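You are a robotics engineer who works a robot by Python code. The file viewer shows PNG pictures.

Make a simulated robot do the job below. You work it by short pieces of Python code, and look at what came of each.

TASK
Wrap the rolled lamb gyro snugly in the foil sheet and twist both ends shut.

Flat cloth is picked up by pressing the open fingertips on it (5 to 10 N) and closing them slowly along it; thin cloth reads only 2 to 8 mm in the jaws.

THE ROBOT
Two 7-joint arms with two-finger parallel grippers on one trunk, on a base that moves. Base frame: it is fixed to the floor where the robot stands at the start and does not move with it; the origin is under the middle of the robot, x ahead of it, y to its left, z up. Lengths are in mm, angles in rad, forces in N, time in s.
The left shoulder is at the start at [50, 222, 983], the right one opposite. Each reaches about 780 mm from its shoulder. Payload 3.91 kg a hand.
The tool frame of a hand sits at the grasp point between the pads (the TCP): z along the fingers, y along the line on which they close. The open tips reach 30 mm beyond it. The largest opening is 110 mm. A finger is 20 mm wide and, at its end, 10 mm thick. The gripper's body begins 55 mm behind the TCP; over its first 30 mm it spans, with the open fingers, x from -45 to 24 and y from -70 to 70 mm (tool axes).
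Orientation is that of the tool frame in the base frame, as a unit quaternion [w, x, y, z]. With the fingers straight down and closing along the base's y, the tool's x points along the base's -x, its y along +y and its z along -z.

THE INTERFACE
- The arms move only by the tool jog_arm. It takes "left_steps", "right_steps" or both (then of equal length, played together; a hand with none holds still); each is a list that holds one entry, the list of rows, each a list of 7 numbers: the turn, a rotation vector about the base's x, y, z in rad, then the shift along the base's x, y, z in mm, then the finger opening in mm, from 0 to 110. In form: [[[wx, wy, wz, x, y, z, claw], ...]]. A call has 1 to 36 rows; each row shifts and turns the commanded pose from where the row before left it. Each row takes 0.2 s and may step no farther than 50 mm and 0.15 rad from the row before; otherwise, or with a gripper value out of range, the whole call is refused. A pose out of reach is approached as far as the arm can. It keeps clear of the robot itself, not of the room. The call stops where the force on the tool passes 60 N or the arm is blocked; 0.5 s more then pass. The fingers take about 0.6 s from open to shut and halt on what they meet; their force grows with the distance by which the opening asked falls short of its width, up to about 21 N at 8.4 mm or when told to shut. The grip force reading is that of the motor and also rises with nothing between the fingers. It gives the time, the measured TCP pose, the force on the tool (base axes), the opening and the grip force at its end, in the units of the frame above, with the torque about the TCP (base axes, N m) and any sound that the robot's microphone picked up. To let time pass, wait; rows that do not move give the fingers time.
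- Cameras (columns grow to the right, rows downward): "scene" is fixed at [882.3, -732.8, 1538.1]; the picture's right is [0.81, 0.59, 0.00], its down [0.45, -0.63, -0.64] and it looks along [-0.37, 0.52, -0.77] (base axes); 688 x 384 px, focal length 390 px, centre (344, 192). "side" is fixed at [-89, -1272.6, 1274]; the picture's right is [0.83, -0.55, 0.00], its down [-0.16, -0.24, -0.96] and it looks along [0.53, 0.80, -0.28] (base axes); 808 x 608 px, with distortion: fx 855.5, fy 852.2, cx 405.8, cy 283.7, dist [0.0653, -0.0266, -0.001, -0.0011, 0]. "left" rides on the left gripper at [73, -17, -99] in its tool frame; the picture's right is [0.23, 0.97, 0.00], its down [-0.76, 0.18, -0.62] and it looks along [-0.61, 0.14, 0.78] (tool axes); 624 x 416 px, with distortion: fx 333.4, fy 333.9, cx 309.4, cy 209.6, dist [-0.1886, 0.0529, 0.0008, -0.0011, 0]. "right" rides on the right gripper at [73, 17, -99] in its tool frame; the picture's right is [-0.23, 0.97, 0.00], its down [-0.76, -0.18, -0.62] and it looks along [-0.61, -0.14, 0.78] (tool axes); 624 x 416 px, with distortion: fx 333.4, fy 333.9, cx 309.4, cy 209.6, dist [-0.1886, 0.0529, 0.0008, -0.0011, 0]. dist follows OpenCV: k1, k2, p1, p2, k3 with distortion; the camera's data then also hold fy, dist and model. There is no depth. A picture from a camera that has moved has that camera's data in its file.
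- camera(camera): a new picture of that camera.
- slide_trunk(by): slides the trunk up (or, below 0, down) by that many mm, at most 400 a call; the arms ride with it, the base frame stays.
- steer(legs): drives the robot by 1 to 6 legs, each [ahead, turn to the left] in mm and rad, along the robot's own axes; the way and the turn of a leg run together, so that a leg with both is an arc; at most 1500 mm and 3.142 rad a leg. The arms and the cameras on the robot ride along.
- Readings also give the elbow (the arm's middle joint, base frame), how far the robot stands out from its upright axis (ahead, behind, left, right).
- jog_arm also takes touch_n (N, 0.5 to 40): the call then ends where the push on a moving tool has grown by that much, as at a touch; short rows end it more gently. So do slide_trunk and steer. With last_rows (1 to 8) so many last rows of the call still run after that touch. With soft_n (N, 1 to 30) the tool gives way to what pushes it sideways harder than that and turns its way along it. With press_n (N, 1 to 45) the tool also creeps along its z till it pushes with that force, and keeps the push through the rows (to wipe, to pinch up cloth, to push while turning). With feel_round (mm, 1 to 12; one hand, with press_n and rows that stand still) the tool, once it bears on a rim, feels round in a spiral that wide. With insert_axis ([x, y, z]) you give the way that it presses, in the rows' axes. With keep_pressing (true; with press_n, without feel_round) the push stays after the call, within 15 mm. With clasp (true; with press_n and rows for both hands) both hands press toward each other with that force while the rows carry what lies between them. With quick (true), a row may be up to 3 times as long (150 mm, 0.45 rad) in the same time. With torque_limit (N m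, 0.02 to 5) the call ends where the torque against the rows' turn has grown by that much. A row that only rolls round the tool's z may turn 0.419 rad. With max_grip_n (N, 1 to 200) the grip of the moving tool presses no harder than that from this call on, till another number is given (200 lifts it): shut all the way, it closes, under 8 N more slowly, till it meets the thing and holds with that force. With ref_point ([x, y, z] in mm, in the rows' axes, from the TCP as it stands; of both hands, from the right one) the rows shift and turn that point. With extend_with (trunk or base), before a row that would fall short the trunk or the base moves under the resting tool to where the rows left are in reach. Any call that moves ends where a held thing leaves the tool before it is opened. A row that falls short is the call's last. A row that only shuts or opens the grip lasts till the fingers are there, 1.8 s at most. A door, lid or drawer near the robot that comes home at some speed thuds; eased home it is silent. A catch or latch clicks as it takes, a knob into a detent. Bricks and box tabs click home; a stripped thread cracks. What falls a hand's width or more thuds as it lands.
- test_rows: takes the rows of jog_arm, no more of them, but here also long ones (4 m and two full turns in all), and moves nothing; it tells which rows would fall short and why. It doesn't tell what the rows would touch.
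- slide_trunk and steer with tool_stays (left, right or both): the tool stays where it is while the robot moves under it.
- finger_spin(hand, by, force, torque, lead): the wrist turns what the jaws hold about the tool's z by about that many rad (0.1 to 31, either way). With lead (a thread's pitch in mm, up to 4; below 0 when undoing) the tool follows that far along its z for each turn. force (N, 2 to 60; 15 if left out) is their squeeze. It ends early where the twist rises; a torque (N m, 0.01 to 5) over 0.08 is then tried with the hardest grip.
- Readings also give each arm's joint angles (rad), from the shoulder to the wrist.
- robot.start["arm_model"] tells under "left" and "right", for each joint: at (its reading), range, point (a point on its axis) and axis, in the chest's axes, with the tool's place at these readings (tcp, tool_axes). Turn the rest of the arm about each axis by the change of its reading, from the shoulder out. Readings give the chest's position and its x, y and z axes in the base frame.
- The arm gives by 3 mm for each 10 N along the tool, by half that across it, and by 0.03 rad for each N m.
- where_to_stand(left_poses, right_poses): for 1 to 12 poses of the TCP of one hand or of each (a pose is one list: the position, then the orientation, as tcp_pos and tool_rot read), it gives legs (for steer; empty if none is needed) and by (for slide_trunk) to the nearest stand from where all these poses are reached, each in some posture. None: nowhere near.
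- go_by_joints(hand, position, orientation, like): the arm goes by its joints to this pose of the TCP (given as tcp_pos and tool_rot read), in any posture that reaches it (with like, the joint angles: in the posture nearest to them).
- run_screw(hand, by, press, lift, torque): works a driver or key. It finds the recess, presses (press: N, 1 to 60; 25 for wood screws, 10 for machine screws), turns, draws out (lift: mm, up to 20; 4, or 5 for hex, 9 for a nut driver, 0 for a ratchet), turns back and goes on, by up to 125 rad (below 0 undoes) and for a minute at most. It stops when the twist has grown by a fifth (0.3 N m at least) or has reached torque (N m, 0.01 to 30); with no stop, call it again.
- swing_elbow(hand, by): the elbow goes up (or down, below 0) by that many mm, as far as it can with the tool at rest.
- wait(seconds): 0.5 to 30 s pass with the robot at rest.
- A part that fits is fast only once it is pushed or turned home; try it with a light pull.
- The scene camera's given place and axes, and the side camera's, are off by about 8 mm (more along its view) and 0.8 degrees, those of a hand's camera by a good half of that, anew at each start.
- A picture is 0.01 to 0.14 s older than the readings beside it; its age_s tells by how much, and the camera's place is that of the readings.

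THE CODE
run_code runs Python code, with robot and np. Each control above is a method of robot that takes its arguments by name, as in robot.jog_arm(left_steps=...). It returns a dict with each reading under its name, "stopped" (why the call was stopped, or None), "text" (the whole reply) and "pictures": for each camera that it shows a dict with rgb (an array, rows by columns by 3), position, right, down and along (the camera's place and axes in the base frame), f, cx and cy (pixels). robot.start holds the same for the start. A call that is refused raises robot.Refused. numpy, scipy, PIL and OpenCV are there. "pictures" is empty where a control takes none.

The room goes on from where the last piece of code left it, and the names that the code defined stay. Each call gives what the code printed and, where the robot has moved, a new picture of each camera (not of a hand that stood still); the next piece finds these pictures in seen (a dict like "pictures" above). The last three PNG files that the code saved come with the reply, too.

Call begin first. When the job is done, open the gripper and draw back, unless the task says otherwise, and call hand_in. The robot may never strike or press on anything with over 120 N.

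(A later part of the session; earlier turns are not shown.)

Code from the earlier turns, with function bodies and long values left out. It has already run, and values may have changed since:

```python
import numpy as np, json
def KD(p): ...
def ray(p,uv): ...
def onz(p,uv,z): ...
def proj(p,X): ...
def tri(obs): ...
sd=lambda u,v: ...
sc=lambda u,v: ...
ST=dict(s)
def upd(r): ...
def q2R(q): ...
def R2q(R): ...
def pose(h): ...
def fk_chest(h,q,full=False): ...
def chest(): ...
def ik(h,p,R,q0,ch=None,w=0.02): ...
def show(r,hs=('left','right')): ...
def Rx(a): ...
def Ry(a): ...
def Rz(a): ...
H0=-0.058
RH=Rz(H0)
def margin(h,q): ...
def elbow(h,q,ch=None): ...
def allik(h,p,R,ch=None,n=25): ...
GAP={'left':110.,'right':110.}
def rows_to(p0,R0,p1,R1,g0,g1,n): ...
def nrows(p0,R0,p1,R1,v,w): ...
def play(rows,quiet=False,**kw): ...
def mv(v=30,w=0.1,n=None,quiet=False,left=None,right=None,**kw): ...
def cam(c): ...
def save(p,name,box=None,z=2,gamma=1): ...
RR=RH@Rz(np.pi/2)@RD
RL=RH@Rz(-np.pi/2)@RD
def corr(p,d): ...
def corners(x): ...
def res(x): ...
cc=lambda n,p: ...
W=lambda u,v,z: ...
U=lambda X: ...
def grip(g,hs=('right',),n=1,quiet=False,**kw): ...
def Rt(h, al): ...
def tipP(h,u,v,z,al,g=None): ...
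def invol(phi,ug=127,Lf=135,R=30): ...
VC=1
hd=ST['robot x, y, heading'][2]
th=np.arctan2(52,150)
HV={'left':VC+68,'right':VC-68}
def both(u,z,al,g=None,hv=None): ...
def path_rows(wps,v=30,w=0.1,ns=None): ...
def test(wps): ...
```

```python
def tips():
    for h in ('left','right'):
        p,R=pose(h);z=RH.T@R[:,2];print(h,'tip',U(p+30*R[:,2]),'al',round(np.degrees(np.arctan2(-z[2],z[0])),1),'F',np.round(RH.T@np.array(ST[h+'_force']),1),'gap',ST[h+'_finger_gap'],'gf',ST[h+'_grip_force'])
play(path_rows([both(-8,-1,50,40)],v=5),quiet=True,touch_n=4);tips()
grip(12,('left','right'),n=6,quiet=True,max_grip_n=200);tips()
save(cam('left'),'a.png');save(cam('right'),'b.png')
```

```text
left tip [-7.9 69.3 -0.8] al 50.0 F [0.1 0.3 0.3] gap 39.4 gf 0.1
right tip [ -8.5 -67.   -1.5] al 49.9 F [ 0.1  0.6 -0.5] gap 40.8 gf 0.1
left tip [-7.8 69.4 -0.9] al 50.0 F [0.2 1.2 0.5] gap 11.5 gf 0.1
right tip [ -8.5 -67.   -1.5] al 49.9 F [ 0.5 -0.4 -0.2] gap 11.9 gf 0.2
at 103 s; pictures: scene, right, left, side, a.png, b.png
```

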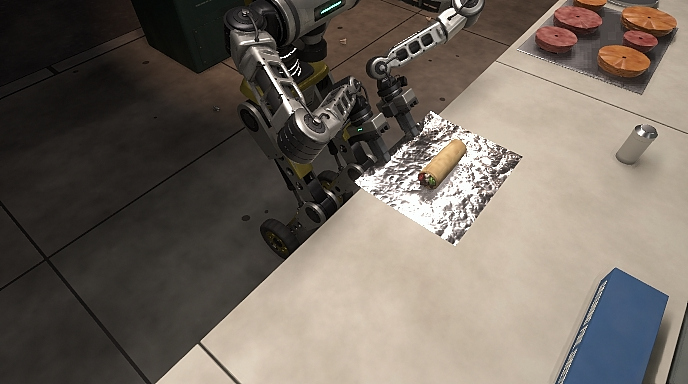

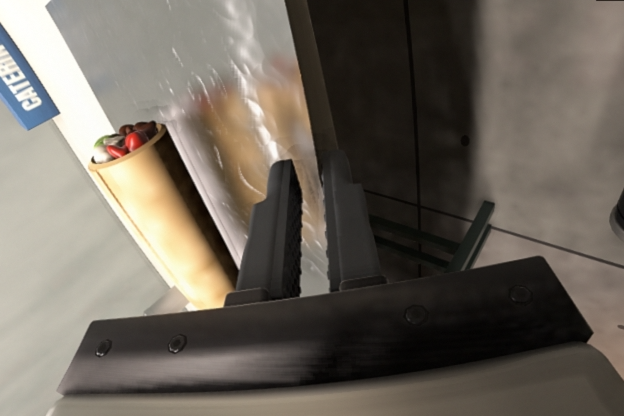

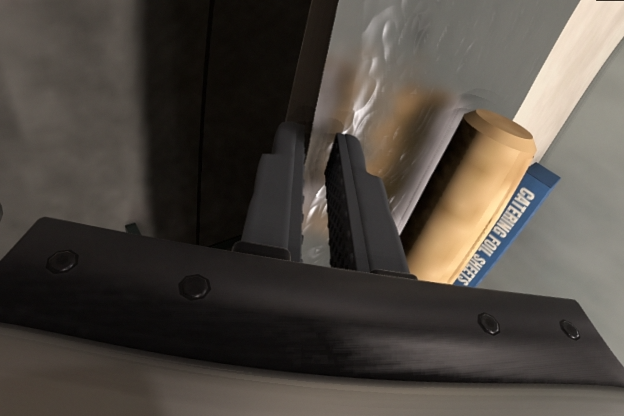

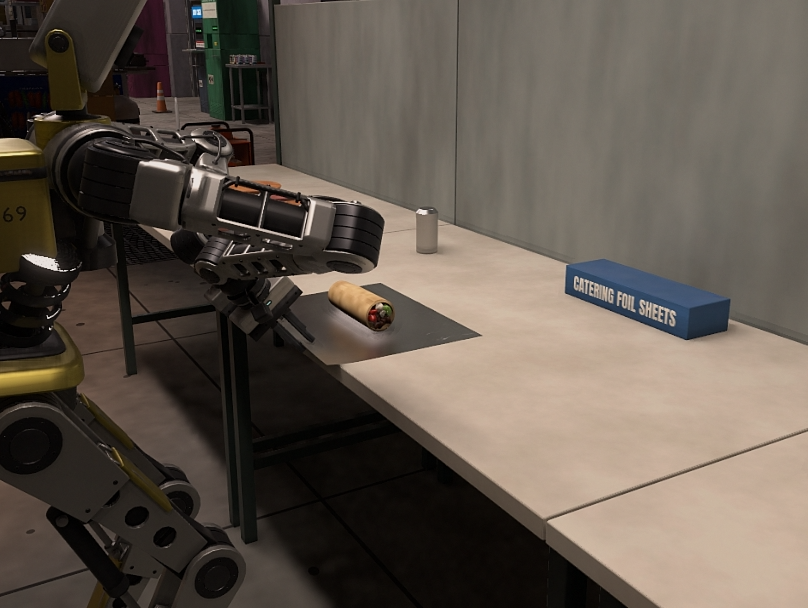

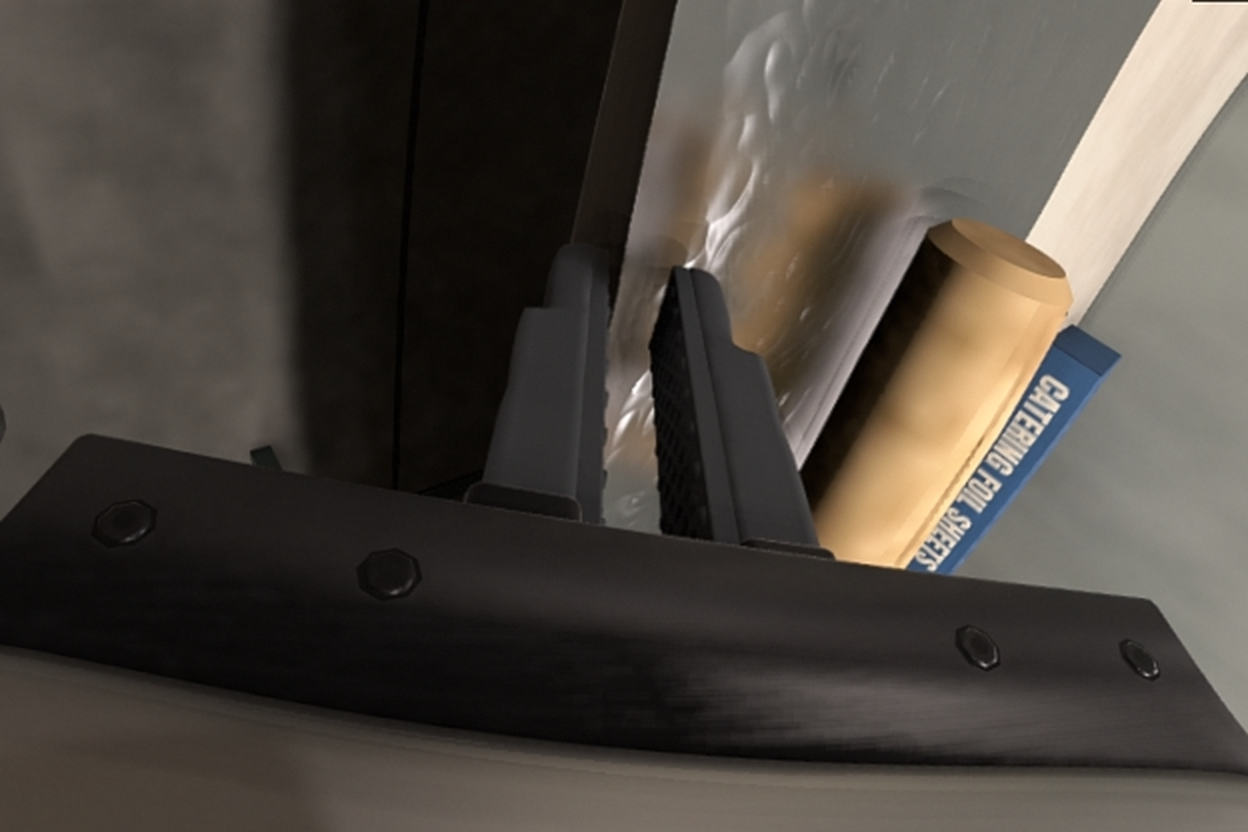

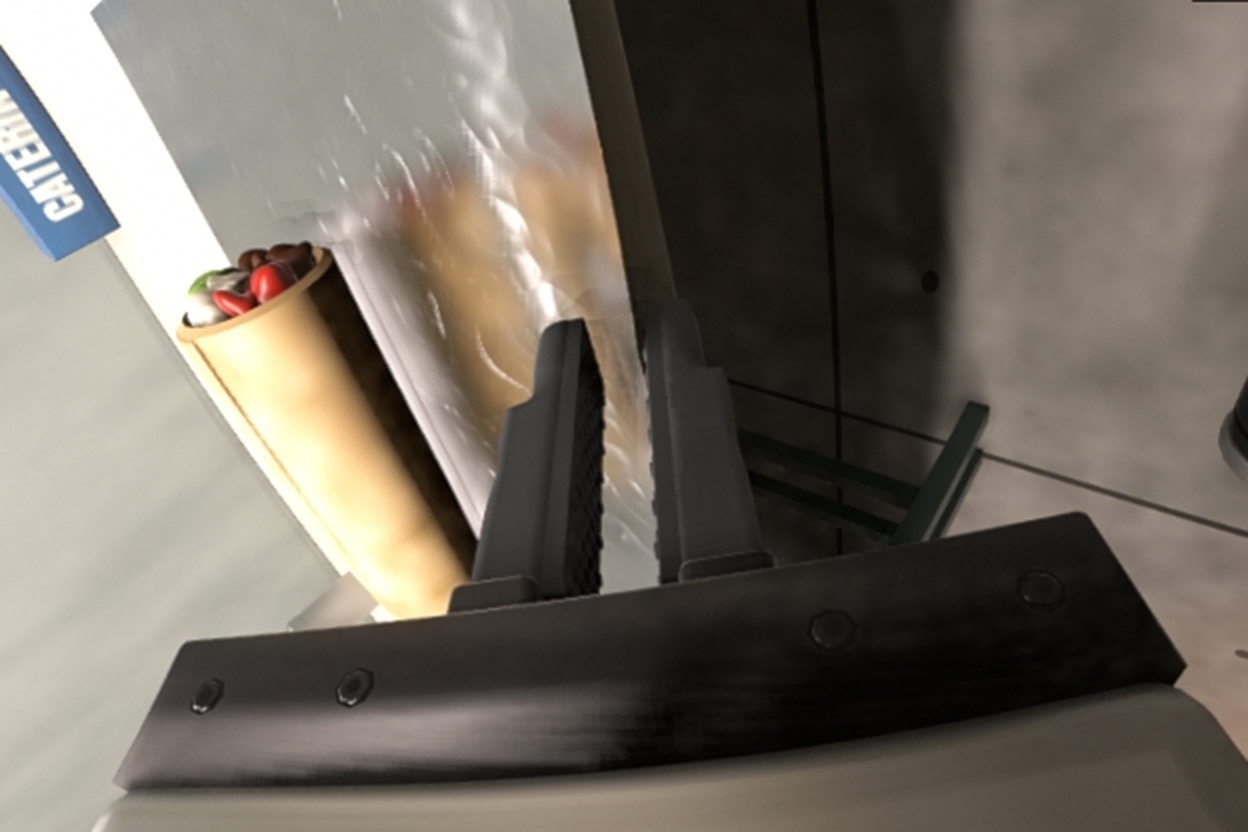

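```python
grip(0,('left','right'),n=3,quiet=True);grip(0,('left','right'),n=2,quiet=True);tips()
Lf=133
wp=[both(*invol(ph,Lf=Lf),al) for ph,al in[(.2,52),(.4,55),(.6,58),(.8,62)]]
play(path_rows(wp,v=7),quiet=True);tips()
save(cam('side'),'a.png',(220,220,500,400),5);save(cam('scene'),'b.png',(330,60,560,260),5)
```

```text
left tip [-7.8 69.4 -0.6] al 49.9 F [-0.2 -0.1  1.1] gap 1.4 gf 21.0
right tip [ -8.6 -67.   -1.3] al 49.9 F [0.3 0.1 0.2] gap 1.6 gf 20.6
left tip [29.5 68.9 85.9] al 61.9 F [-0.2 -0.7 -0.6] gap 1.4 gf 21.2
right tip [ 30.3 -66.8  88.4] al 62.0 F [ 0.1 -0.2 -0.1] gap 1.6 gf 21.0
at 109 s; pictures: scene, right, left, side, a.png, b.png
```

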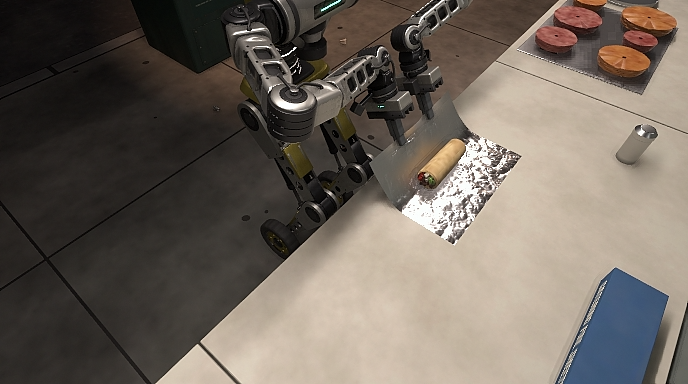

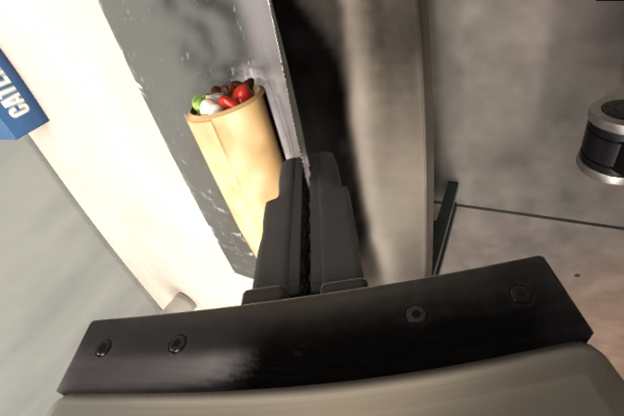

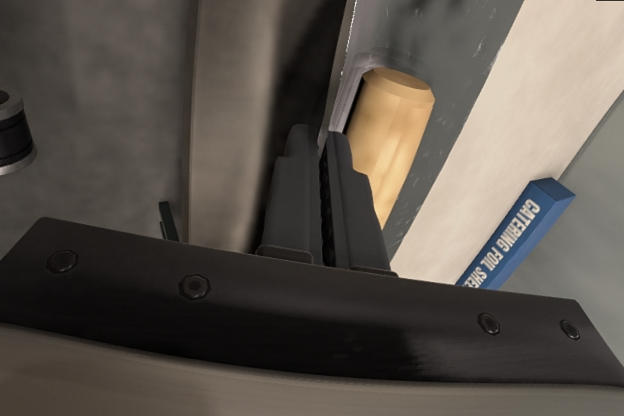

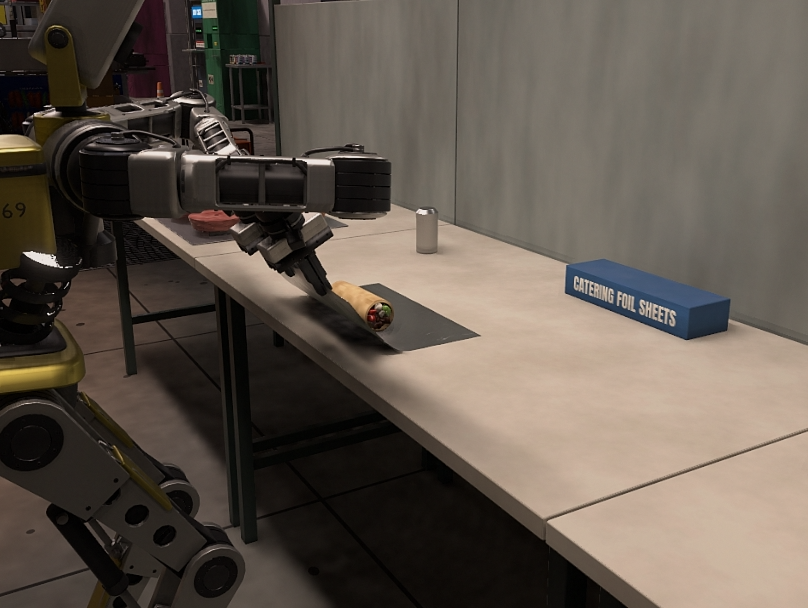

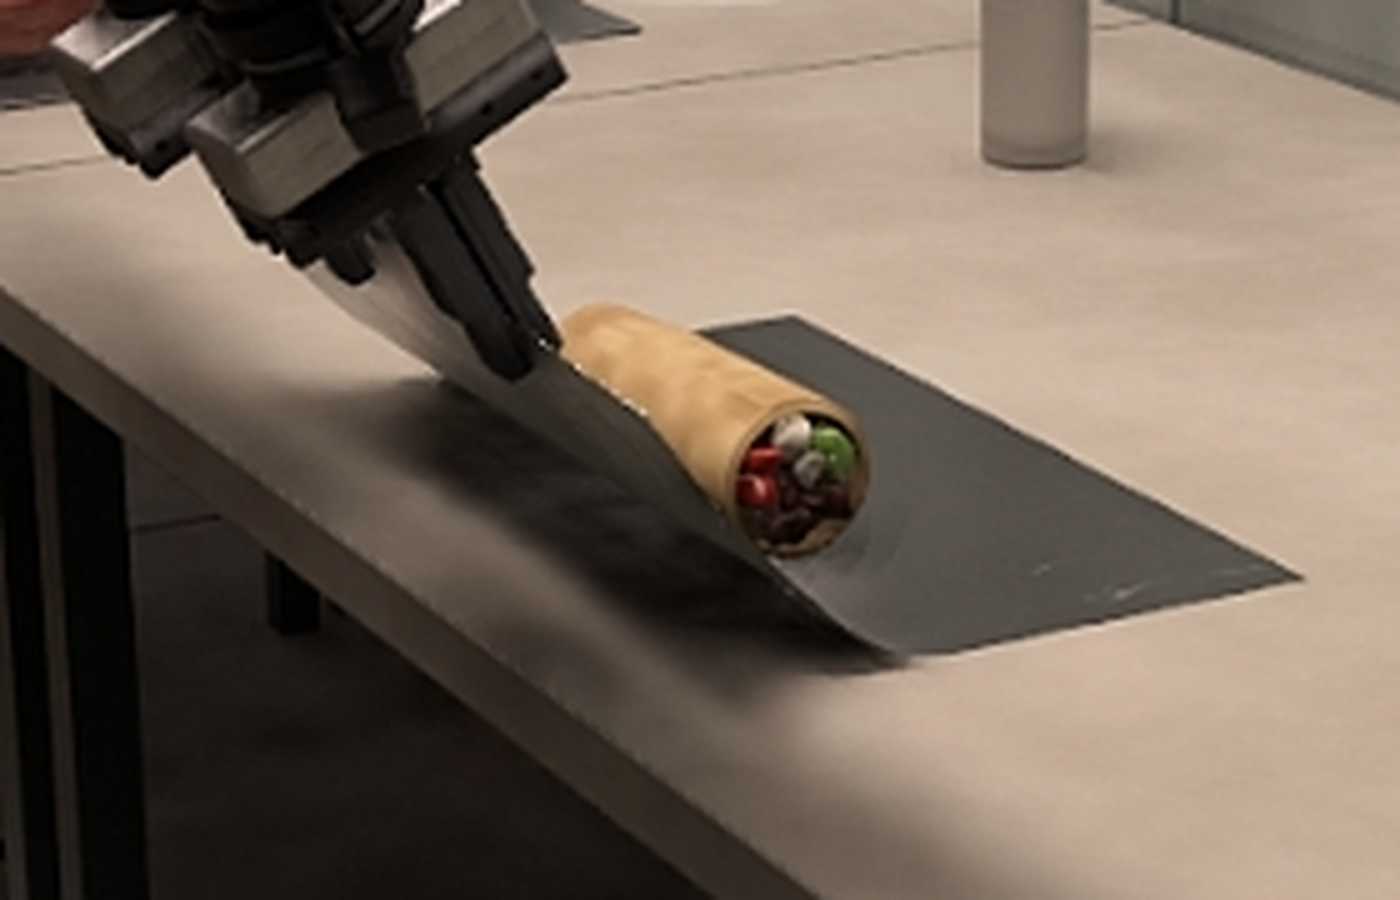

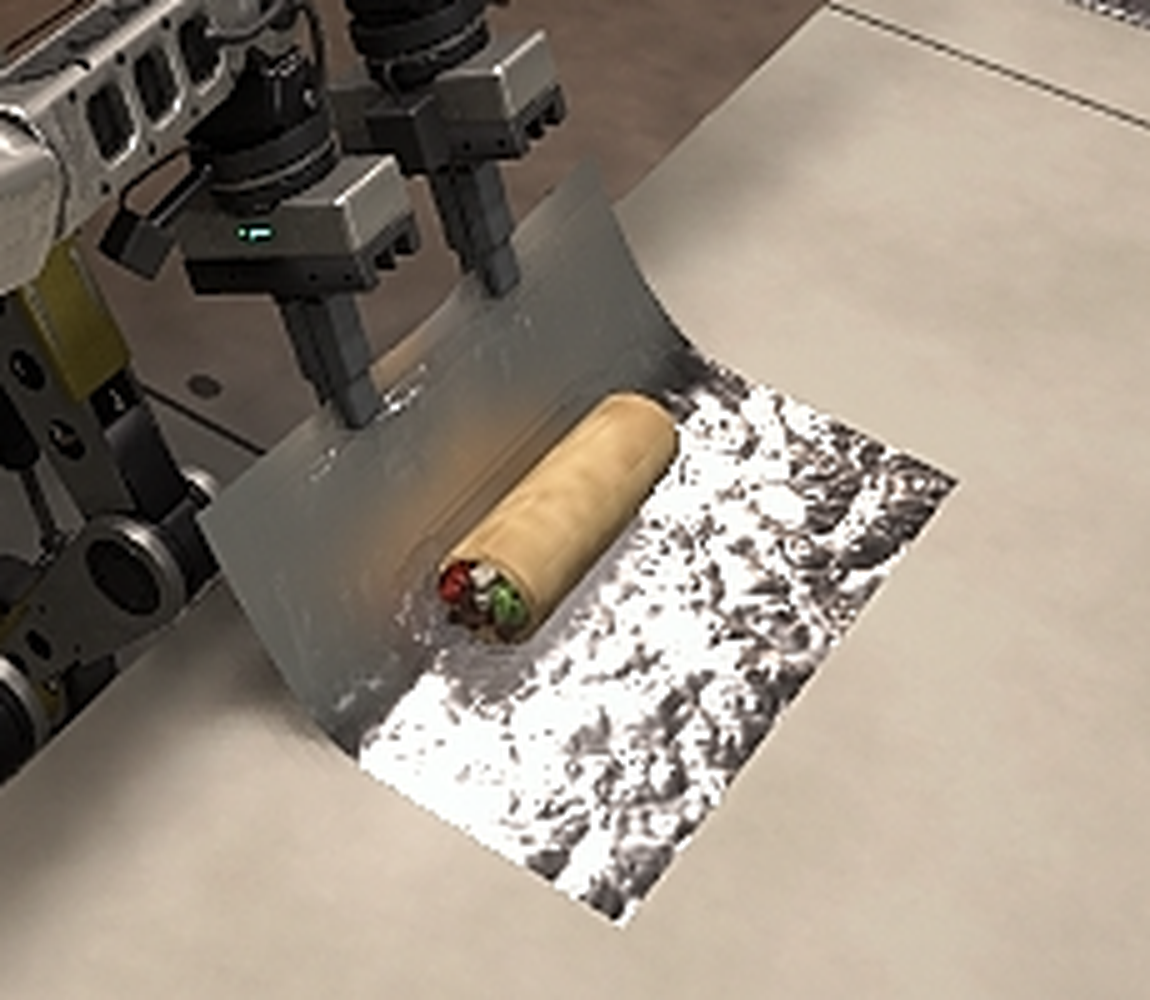

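```python
wp=[both(*invol(ph,Lf=Lf),al) for ph,al in[(1.0,68),(1.2,76),(1.4,84),(1.6,93)]]
play(path_rows(wp,v=7),quiet=True);tips()
show(robot.steer(legs=[[110,0]],tool_stays='both'));tips();print(U(ST['chest position']))
test([both(*invol(ph,Lf=Lf),al) for ph,al in[(1.9,105),(2.2,118),(2.5,126),(2.8,130),(3.1,130),(3.4,130)]])
save(cam('side'),'a.png',(260,200,500,380),5);save(cam('scene'),'b.png',(330,60,560,260),5)
```

```text
left tip [ 97.7  69.6 116.6] al 93.2 F [ 0.7 -1.  -0.4] gap 1.4 gf 21.0
right tip [ 96.8 -67.5 113. ] al 93.0 F [0.7 1.8 0.3] gap 1.6 gf 20.6
t 115.6 stopped None
  left [641.4, 87.9, 907.4] [-0.023, 0.726, 0.687, -0.018] F [-0.4, -2.8, -0.6] T [-0.04, -0.02, -0.04] gap 1.4 gf 20.6 q [1.696, 0.503, -1.677, 1.962, 1.712, -1.497, -0.131]
  right [629.8, -48.6, 903.5] [-0.016, -0.685, 0.728, 0.021] F [0.2, 3.2, 0.0] T [0.04, -0.02, 0.0] gap 1.6 gf 20.6 q [1.552, 0.531, -1.531, 1.99, 1.621, -1.606, -0.099]
left tip [100.6  69.1 117.2] al 93.3 F [-0.2 -2.8 -0.6] gap 1.4 gf 20.6
right tip [ 97.1 -67.8 113.2] al 93.0 F [0.  3.2 0. ] gap 1.6 gf 20.6
[-260.9    1.   327.2]
every row is in reach
at 116 s; pictures: scene, right, left, side, a.png, b.png
```

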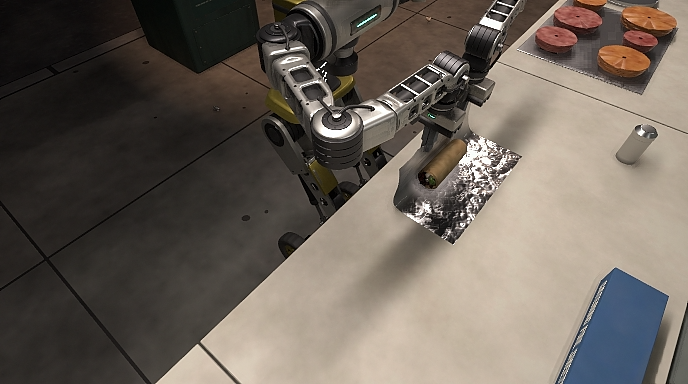

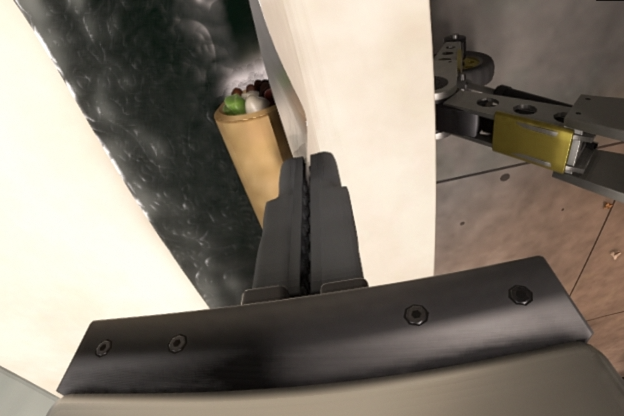

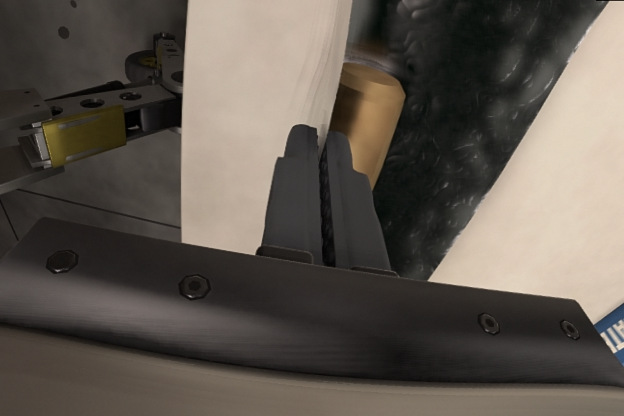

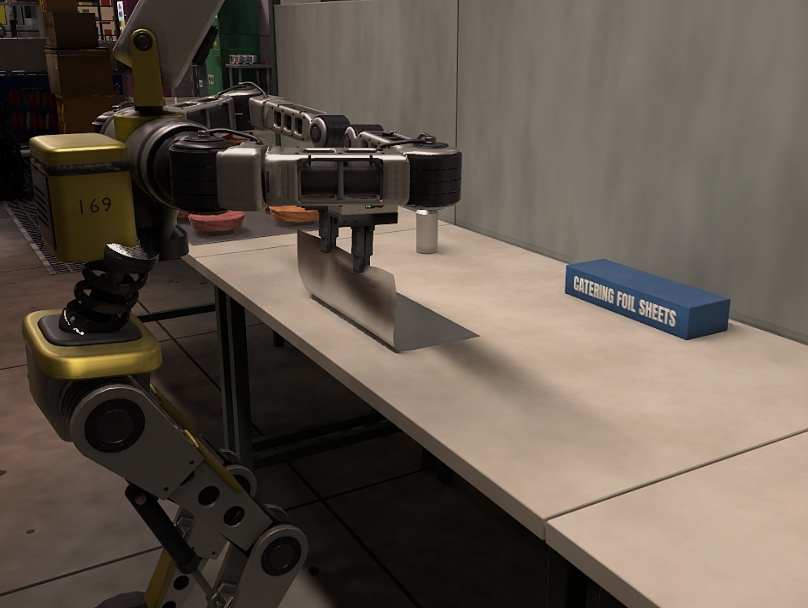

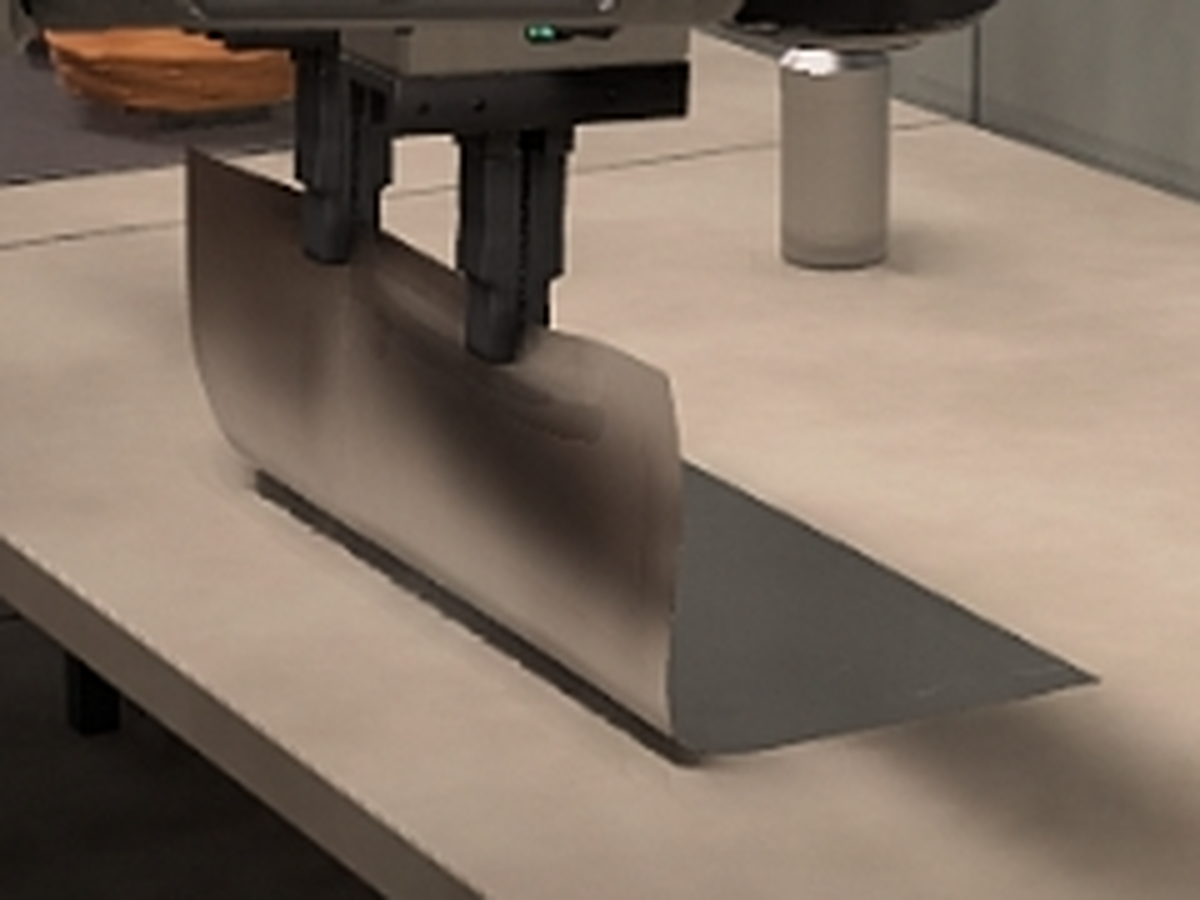

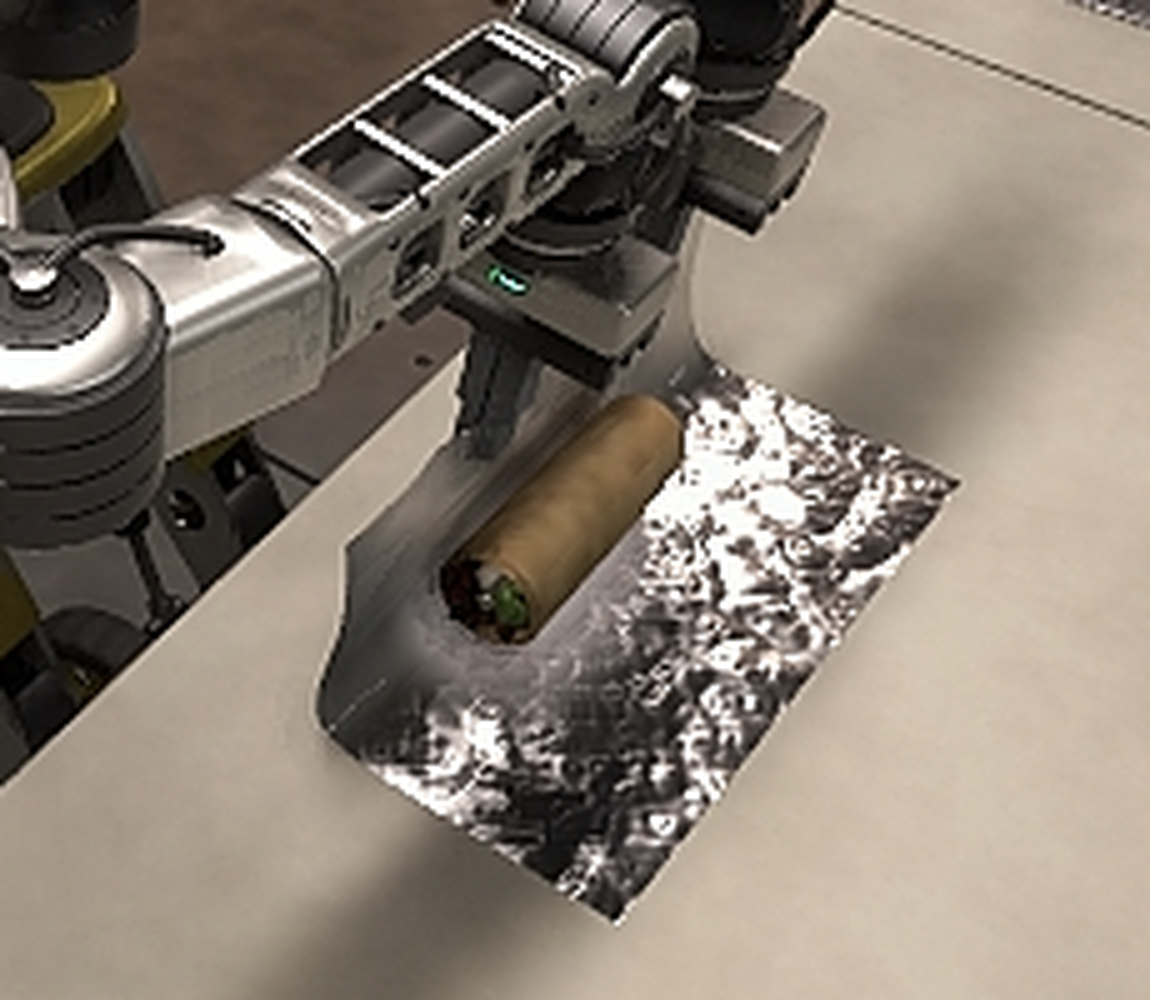

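```python
HV={'left':68.,'right':-66.5}
for ph,al in[(1.9,105),(2.2,118),(2.5,128),(2.8,135)]:
    play(path_rows([both(*invol(ph,Lf=Lf),al)],v=6,w=0.06),quiet=True)
tips()
def views(side=(260,200,500,380),scene=(330,60,560,260)):
    save(cam('side'),'a.png',side,1200/(side[2]-side[0]));save(cam('scene'),'b.png',scene,1100/(scene[2]-scene[0]))
views()
```

```text
left tip [163.8  68.   74.8] al 135.2 F [ 0.  -0.7 -0.1] gap 1.4 gf 21.6
right tip [162.5 -65.4  74.4] al 135.1 F [-0.7  0.5 -0.1] gap 1.6 gf 21.5
at 122 s; pictures: scene, right, left, side, a.png, b.png
```

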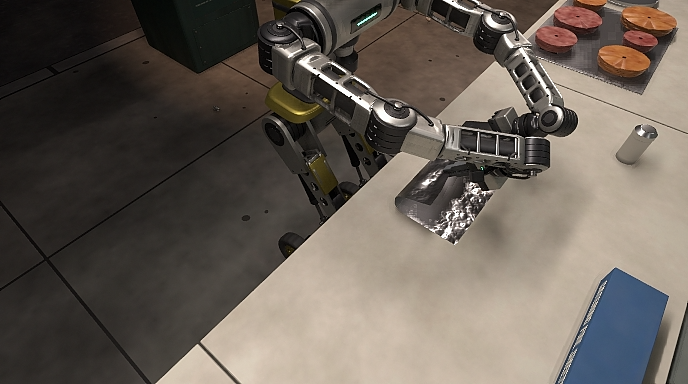

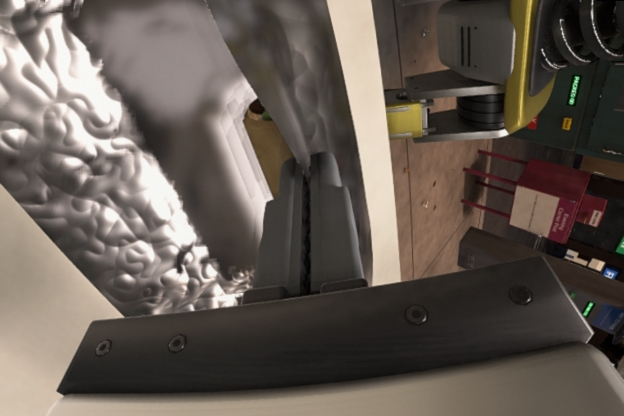

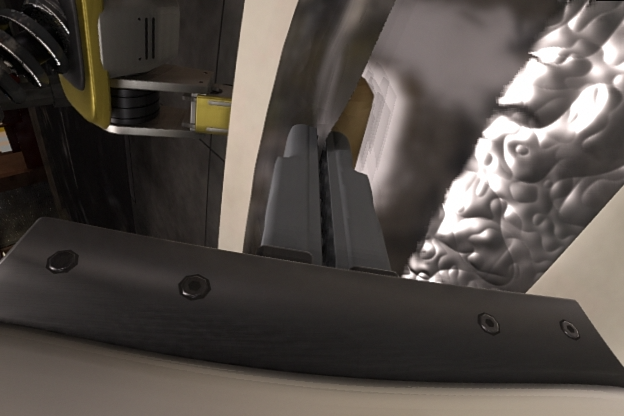

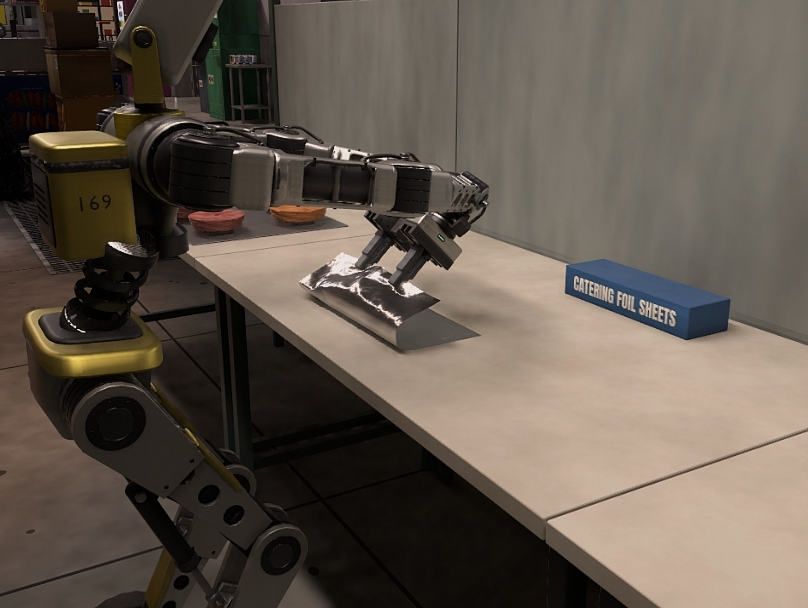

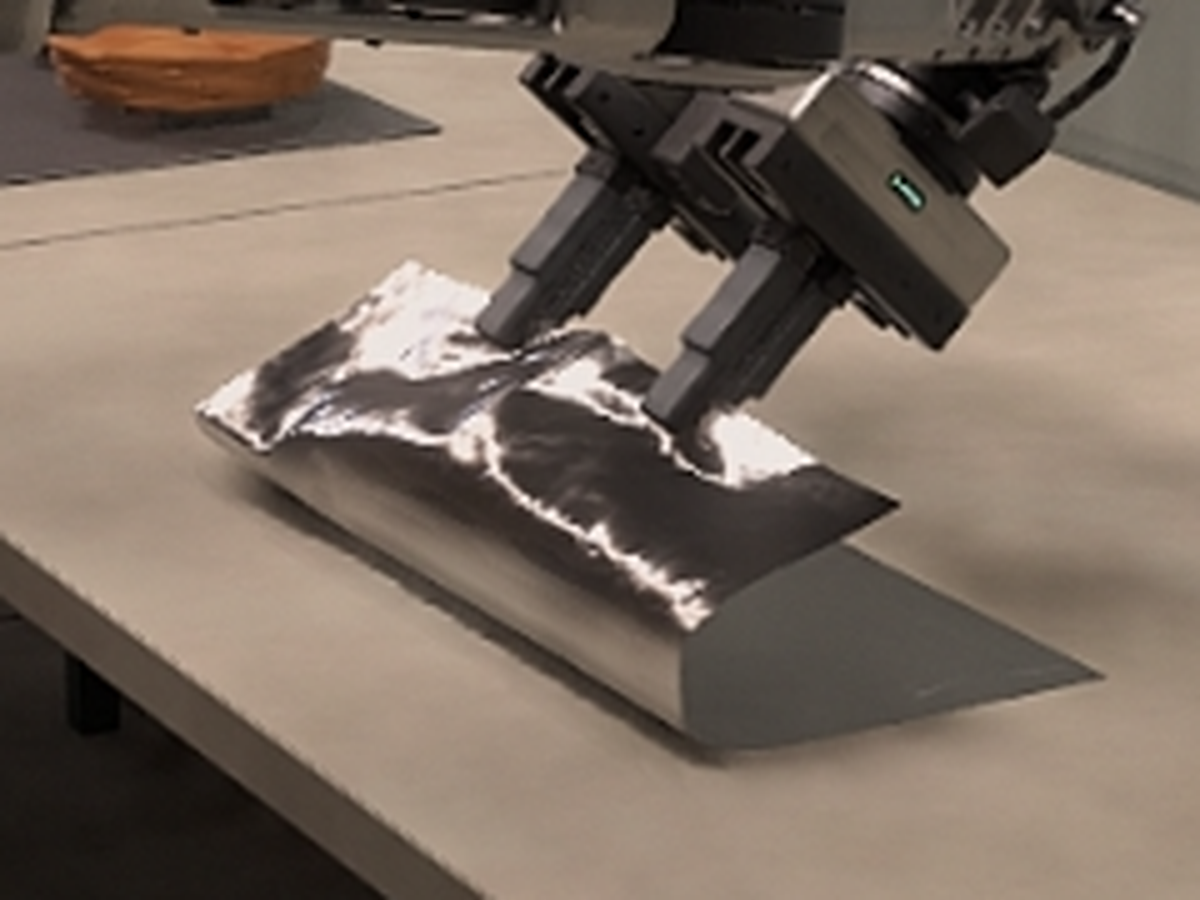

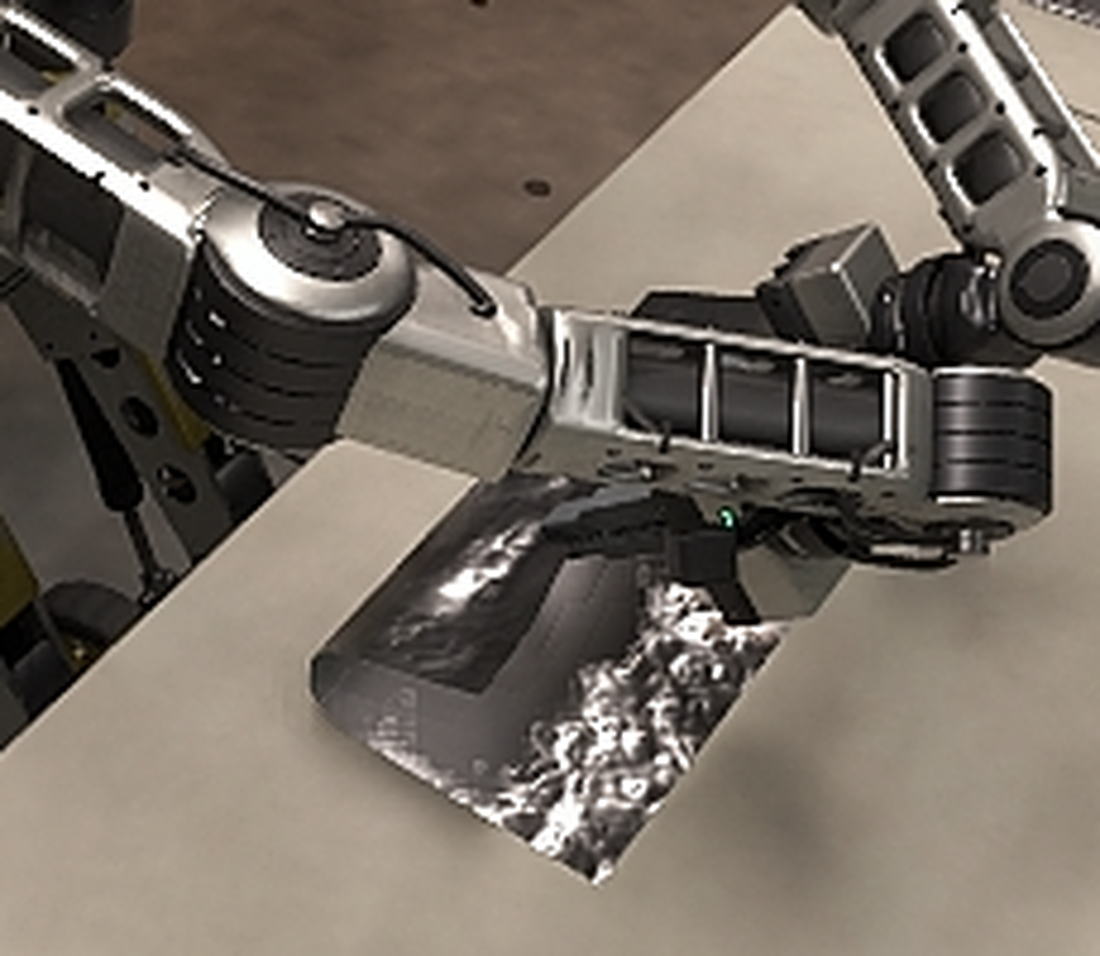

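```python
for ph,al in[(3.1,140),(3.4,142)]:
    play(path_rows([both(*invol(ph,Lf=Lf+2),al)],v=4,w=0.05),quiet=True)
tips();print(ST['left_joint angles'],ST['right_joint angles'])
views()
```

```text
left tip [164.1  68.6  56.4] al 140.8 F [-0.6 -1.1 -0.8] gap 1.4 gf 21.1
right tip [163.5 -66.7  50.9] al 141.6 F [0.8 1.2 0.4] gap 1.6 gf 20.9
[1.477, -0.162, -2.473, 0.375, 2.747, -2.012, -1.154] [1.463, -0.159, -2.527, 0.356, 2.796, -2.019, -1.162]
at 125 s; pictures: scene, right, left, side, a.png, b.png
```

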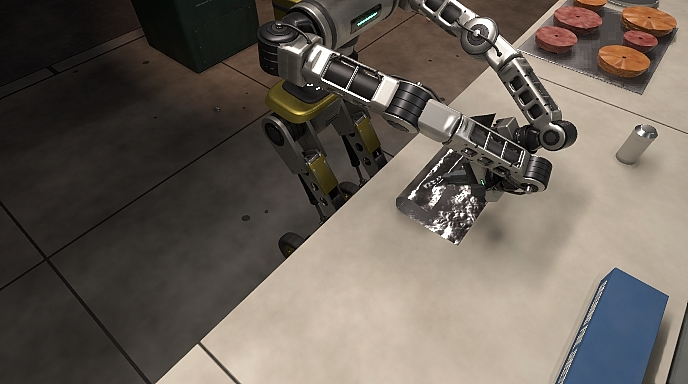

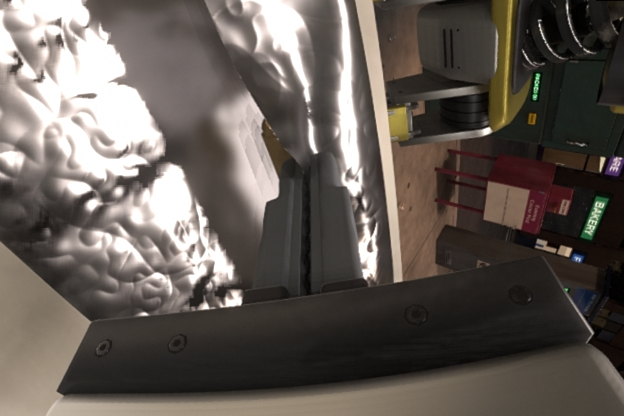

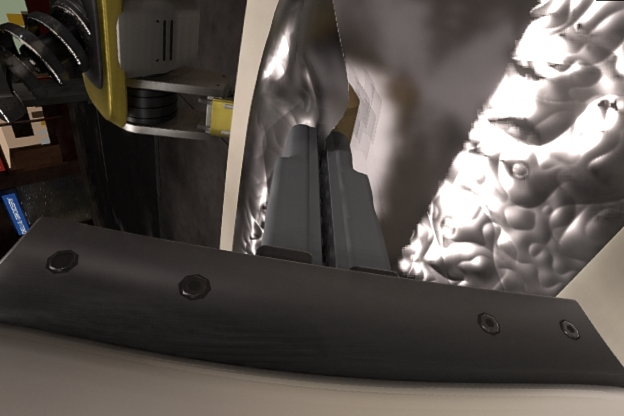

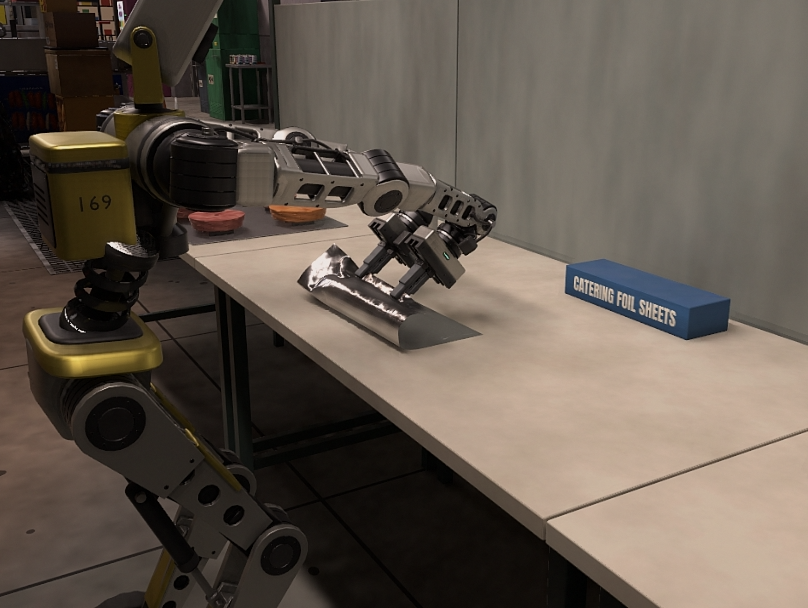

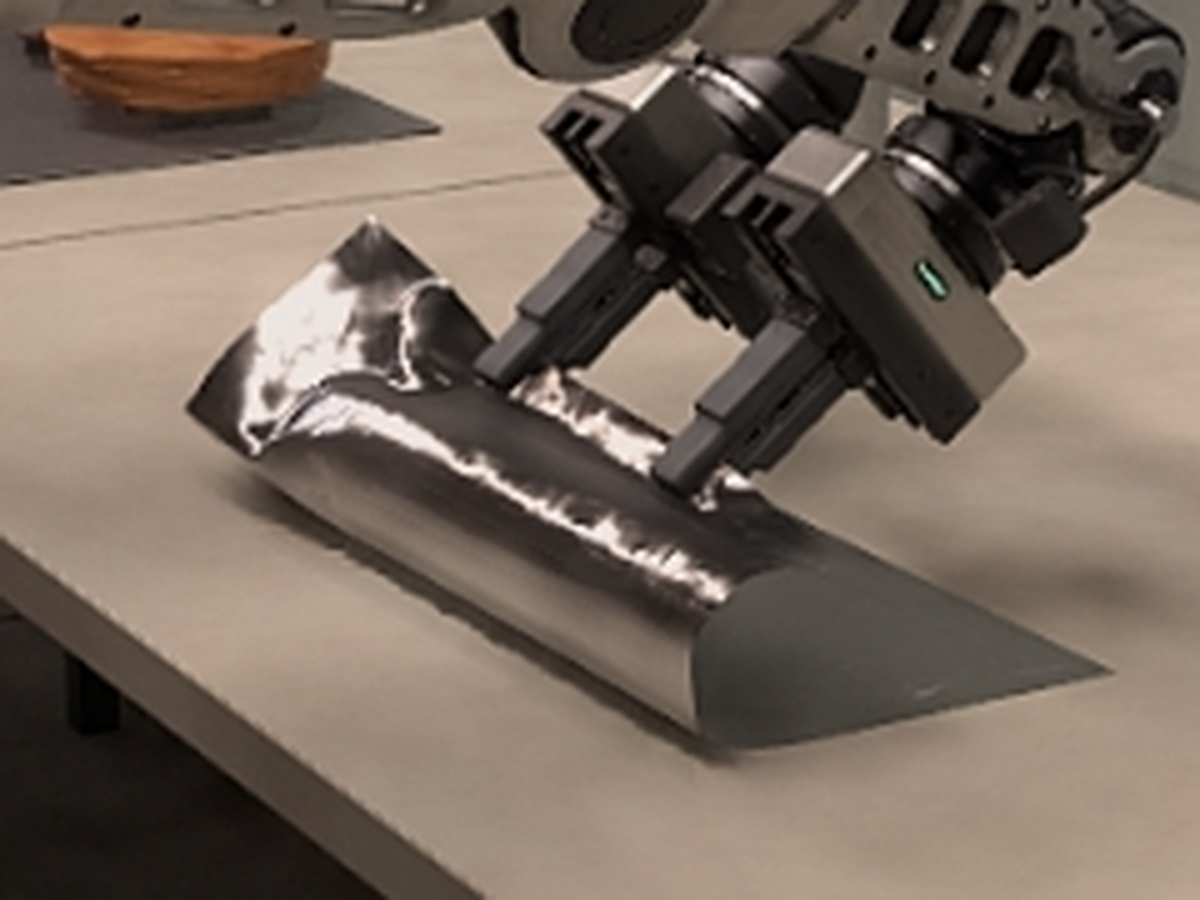

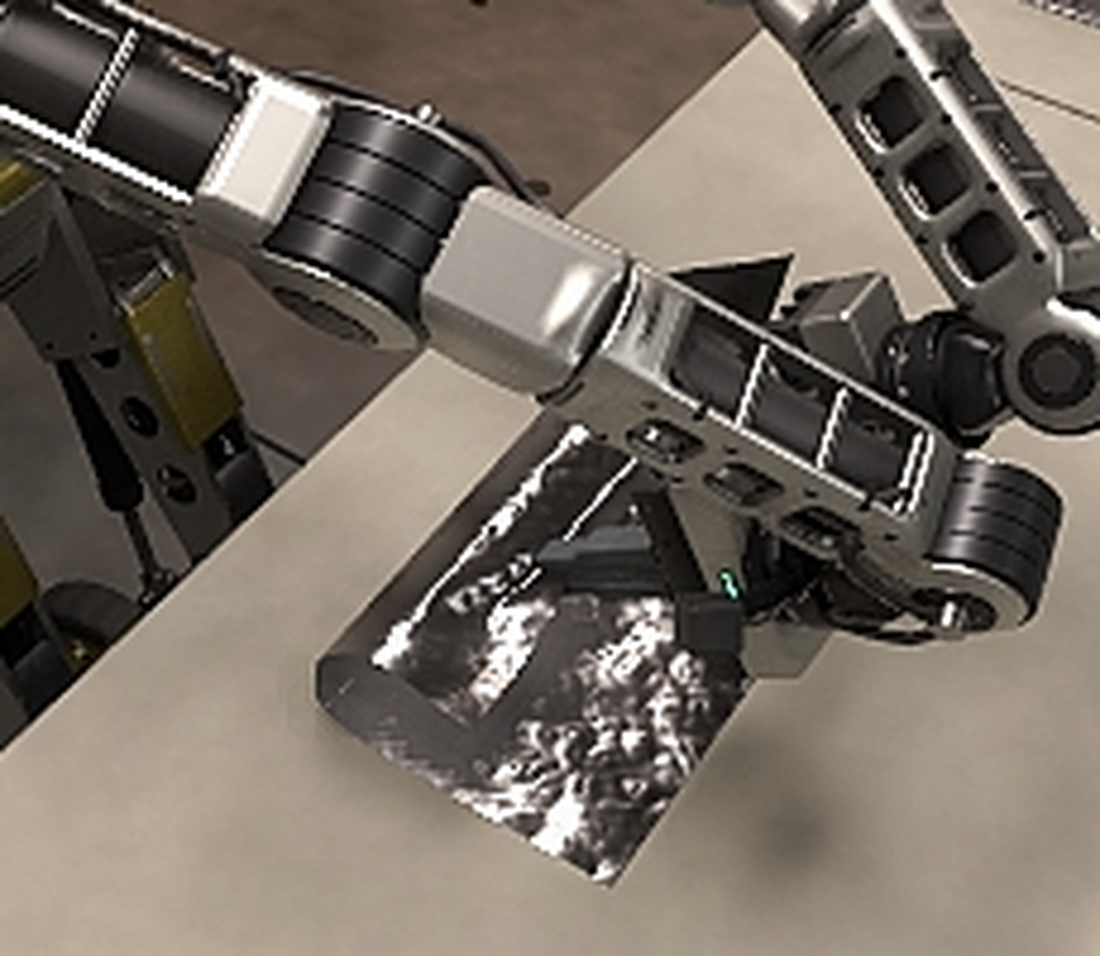

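```python
show(robot.steer(legs=[[50,0]],tool_stays='both'));tips();print(U(ST['chest position']))
grip(20,('left','right'),n=4,quiet=True)
views()
```

```text
t 125.5 stopped None
  left [726.3, 82.7, 835.7] [-0.311, 0.658, 0.619, -0.295] F [-0.6, -1.2, -0.2] T [-0.03, 0.02, 0.02] gap 1.4 gf 21.4 q [1.477, -0.162, -2.473, 0.374, 2.747, -2.012, -1.154]
  right [718.0, -52.5, 829.8] [-0.299, -0.616, 0.657, 0.316] F [0.0, 1.3, 0.1] T [0.04, -0.03, 0.01] gap 1.6 gf 20.9 q [1.463, -0.159, -2.525, 0.356, 2.796, -2.019, -1.162]
left tip [164.2  68.7  56.4] al 140.8 F [-0.5 -1.2 -0.2] gap 1.4 gf 21.4
right tip [163.5 -66.7  50.9] al 141.6 F [-0.1  1.3  0.1] gap 1.6 gf 20.9
[-2.596e+02 -3.000e-01  3.316e+02]
at 127 s; pictures: scene, right, left, side, a.png, b.png
```

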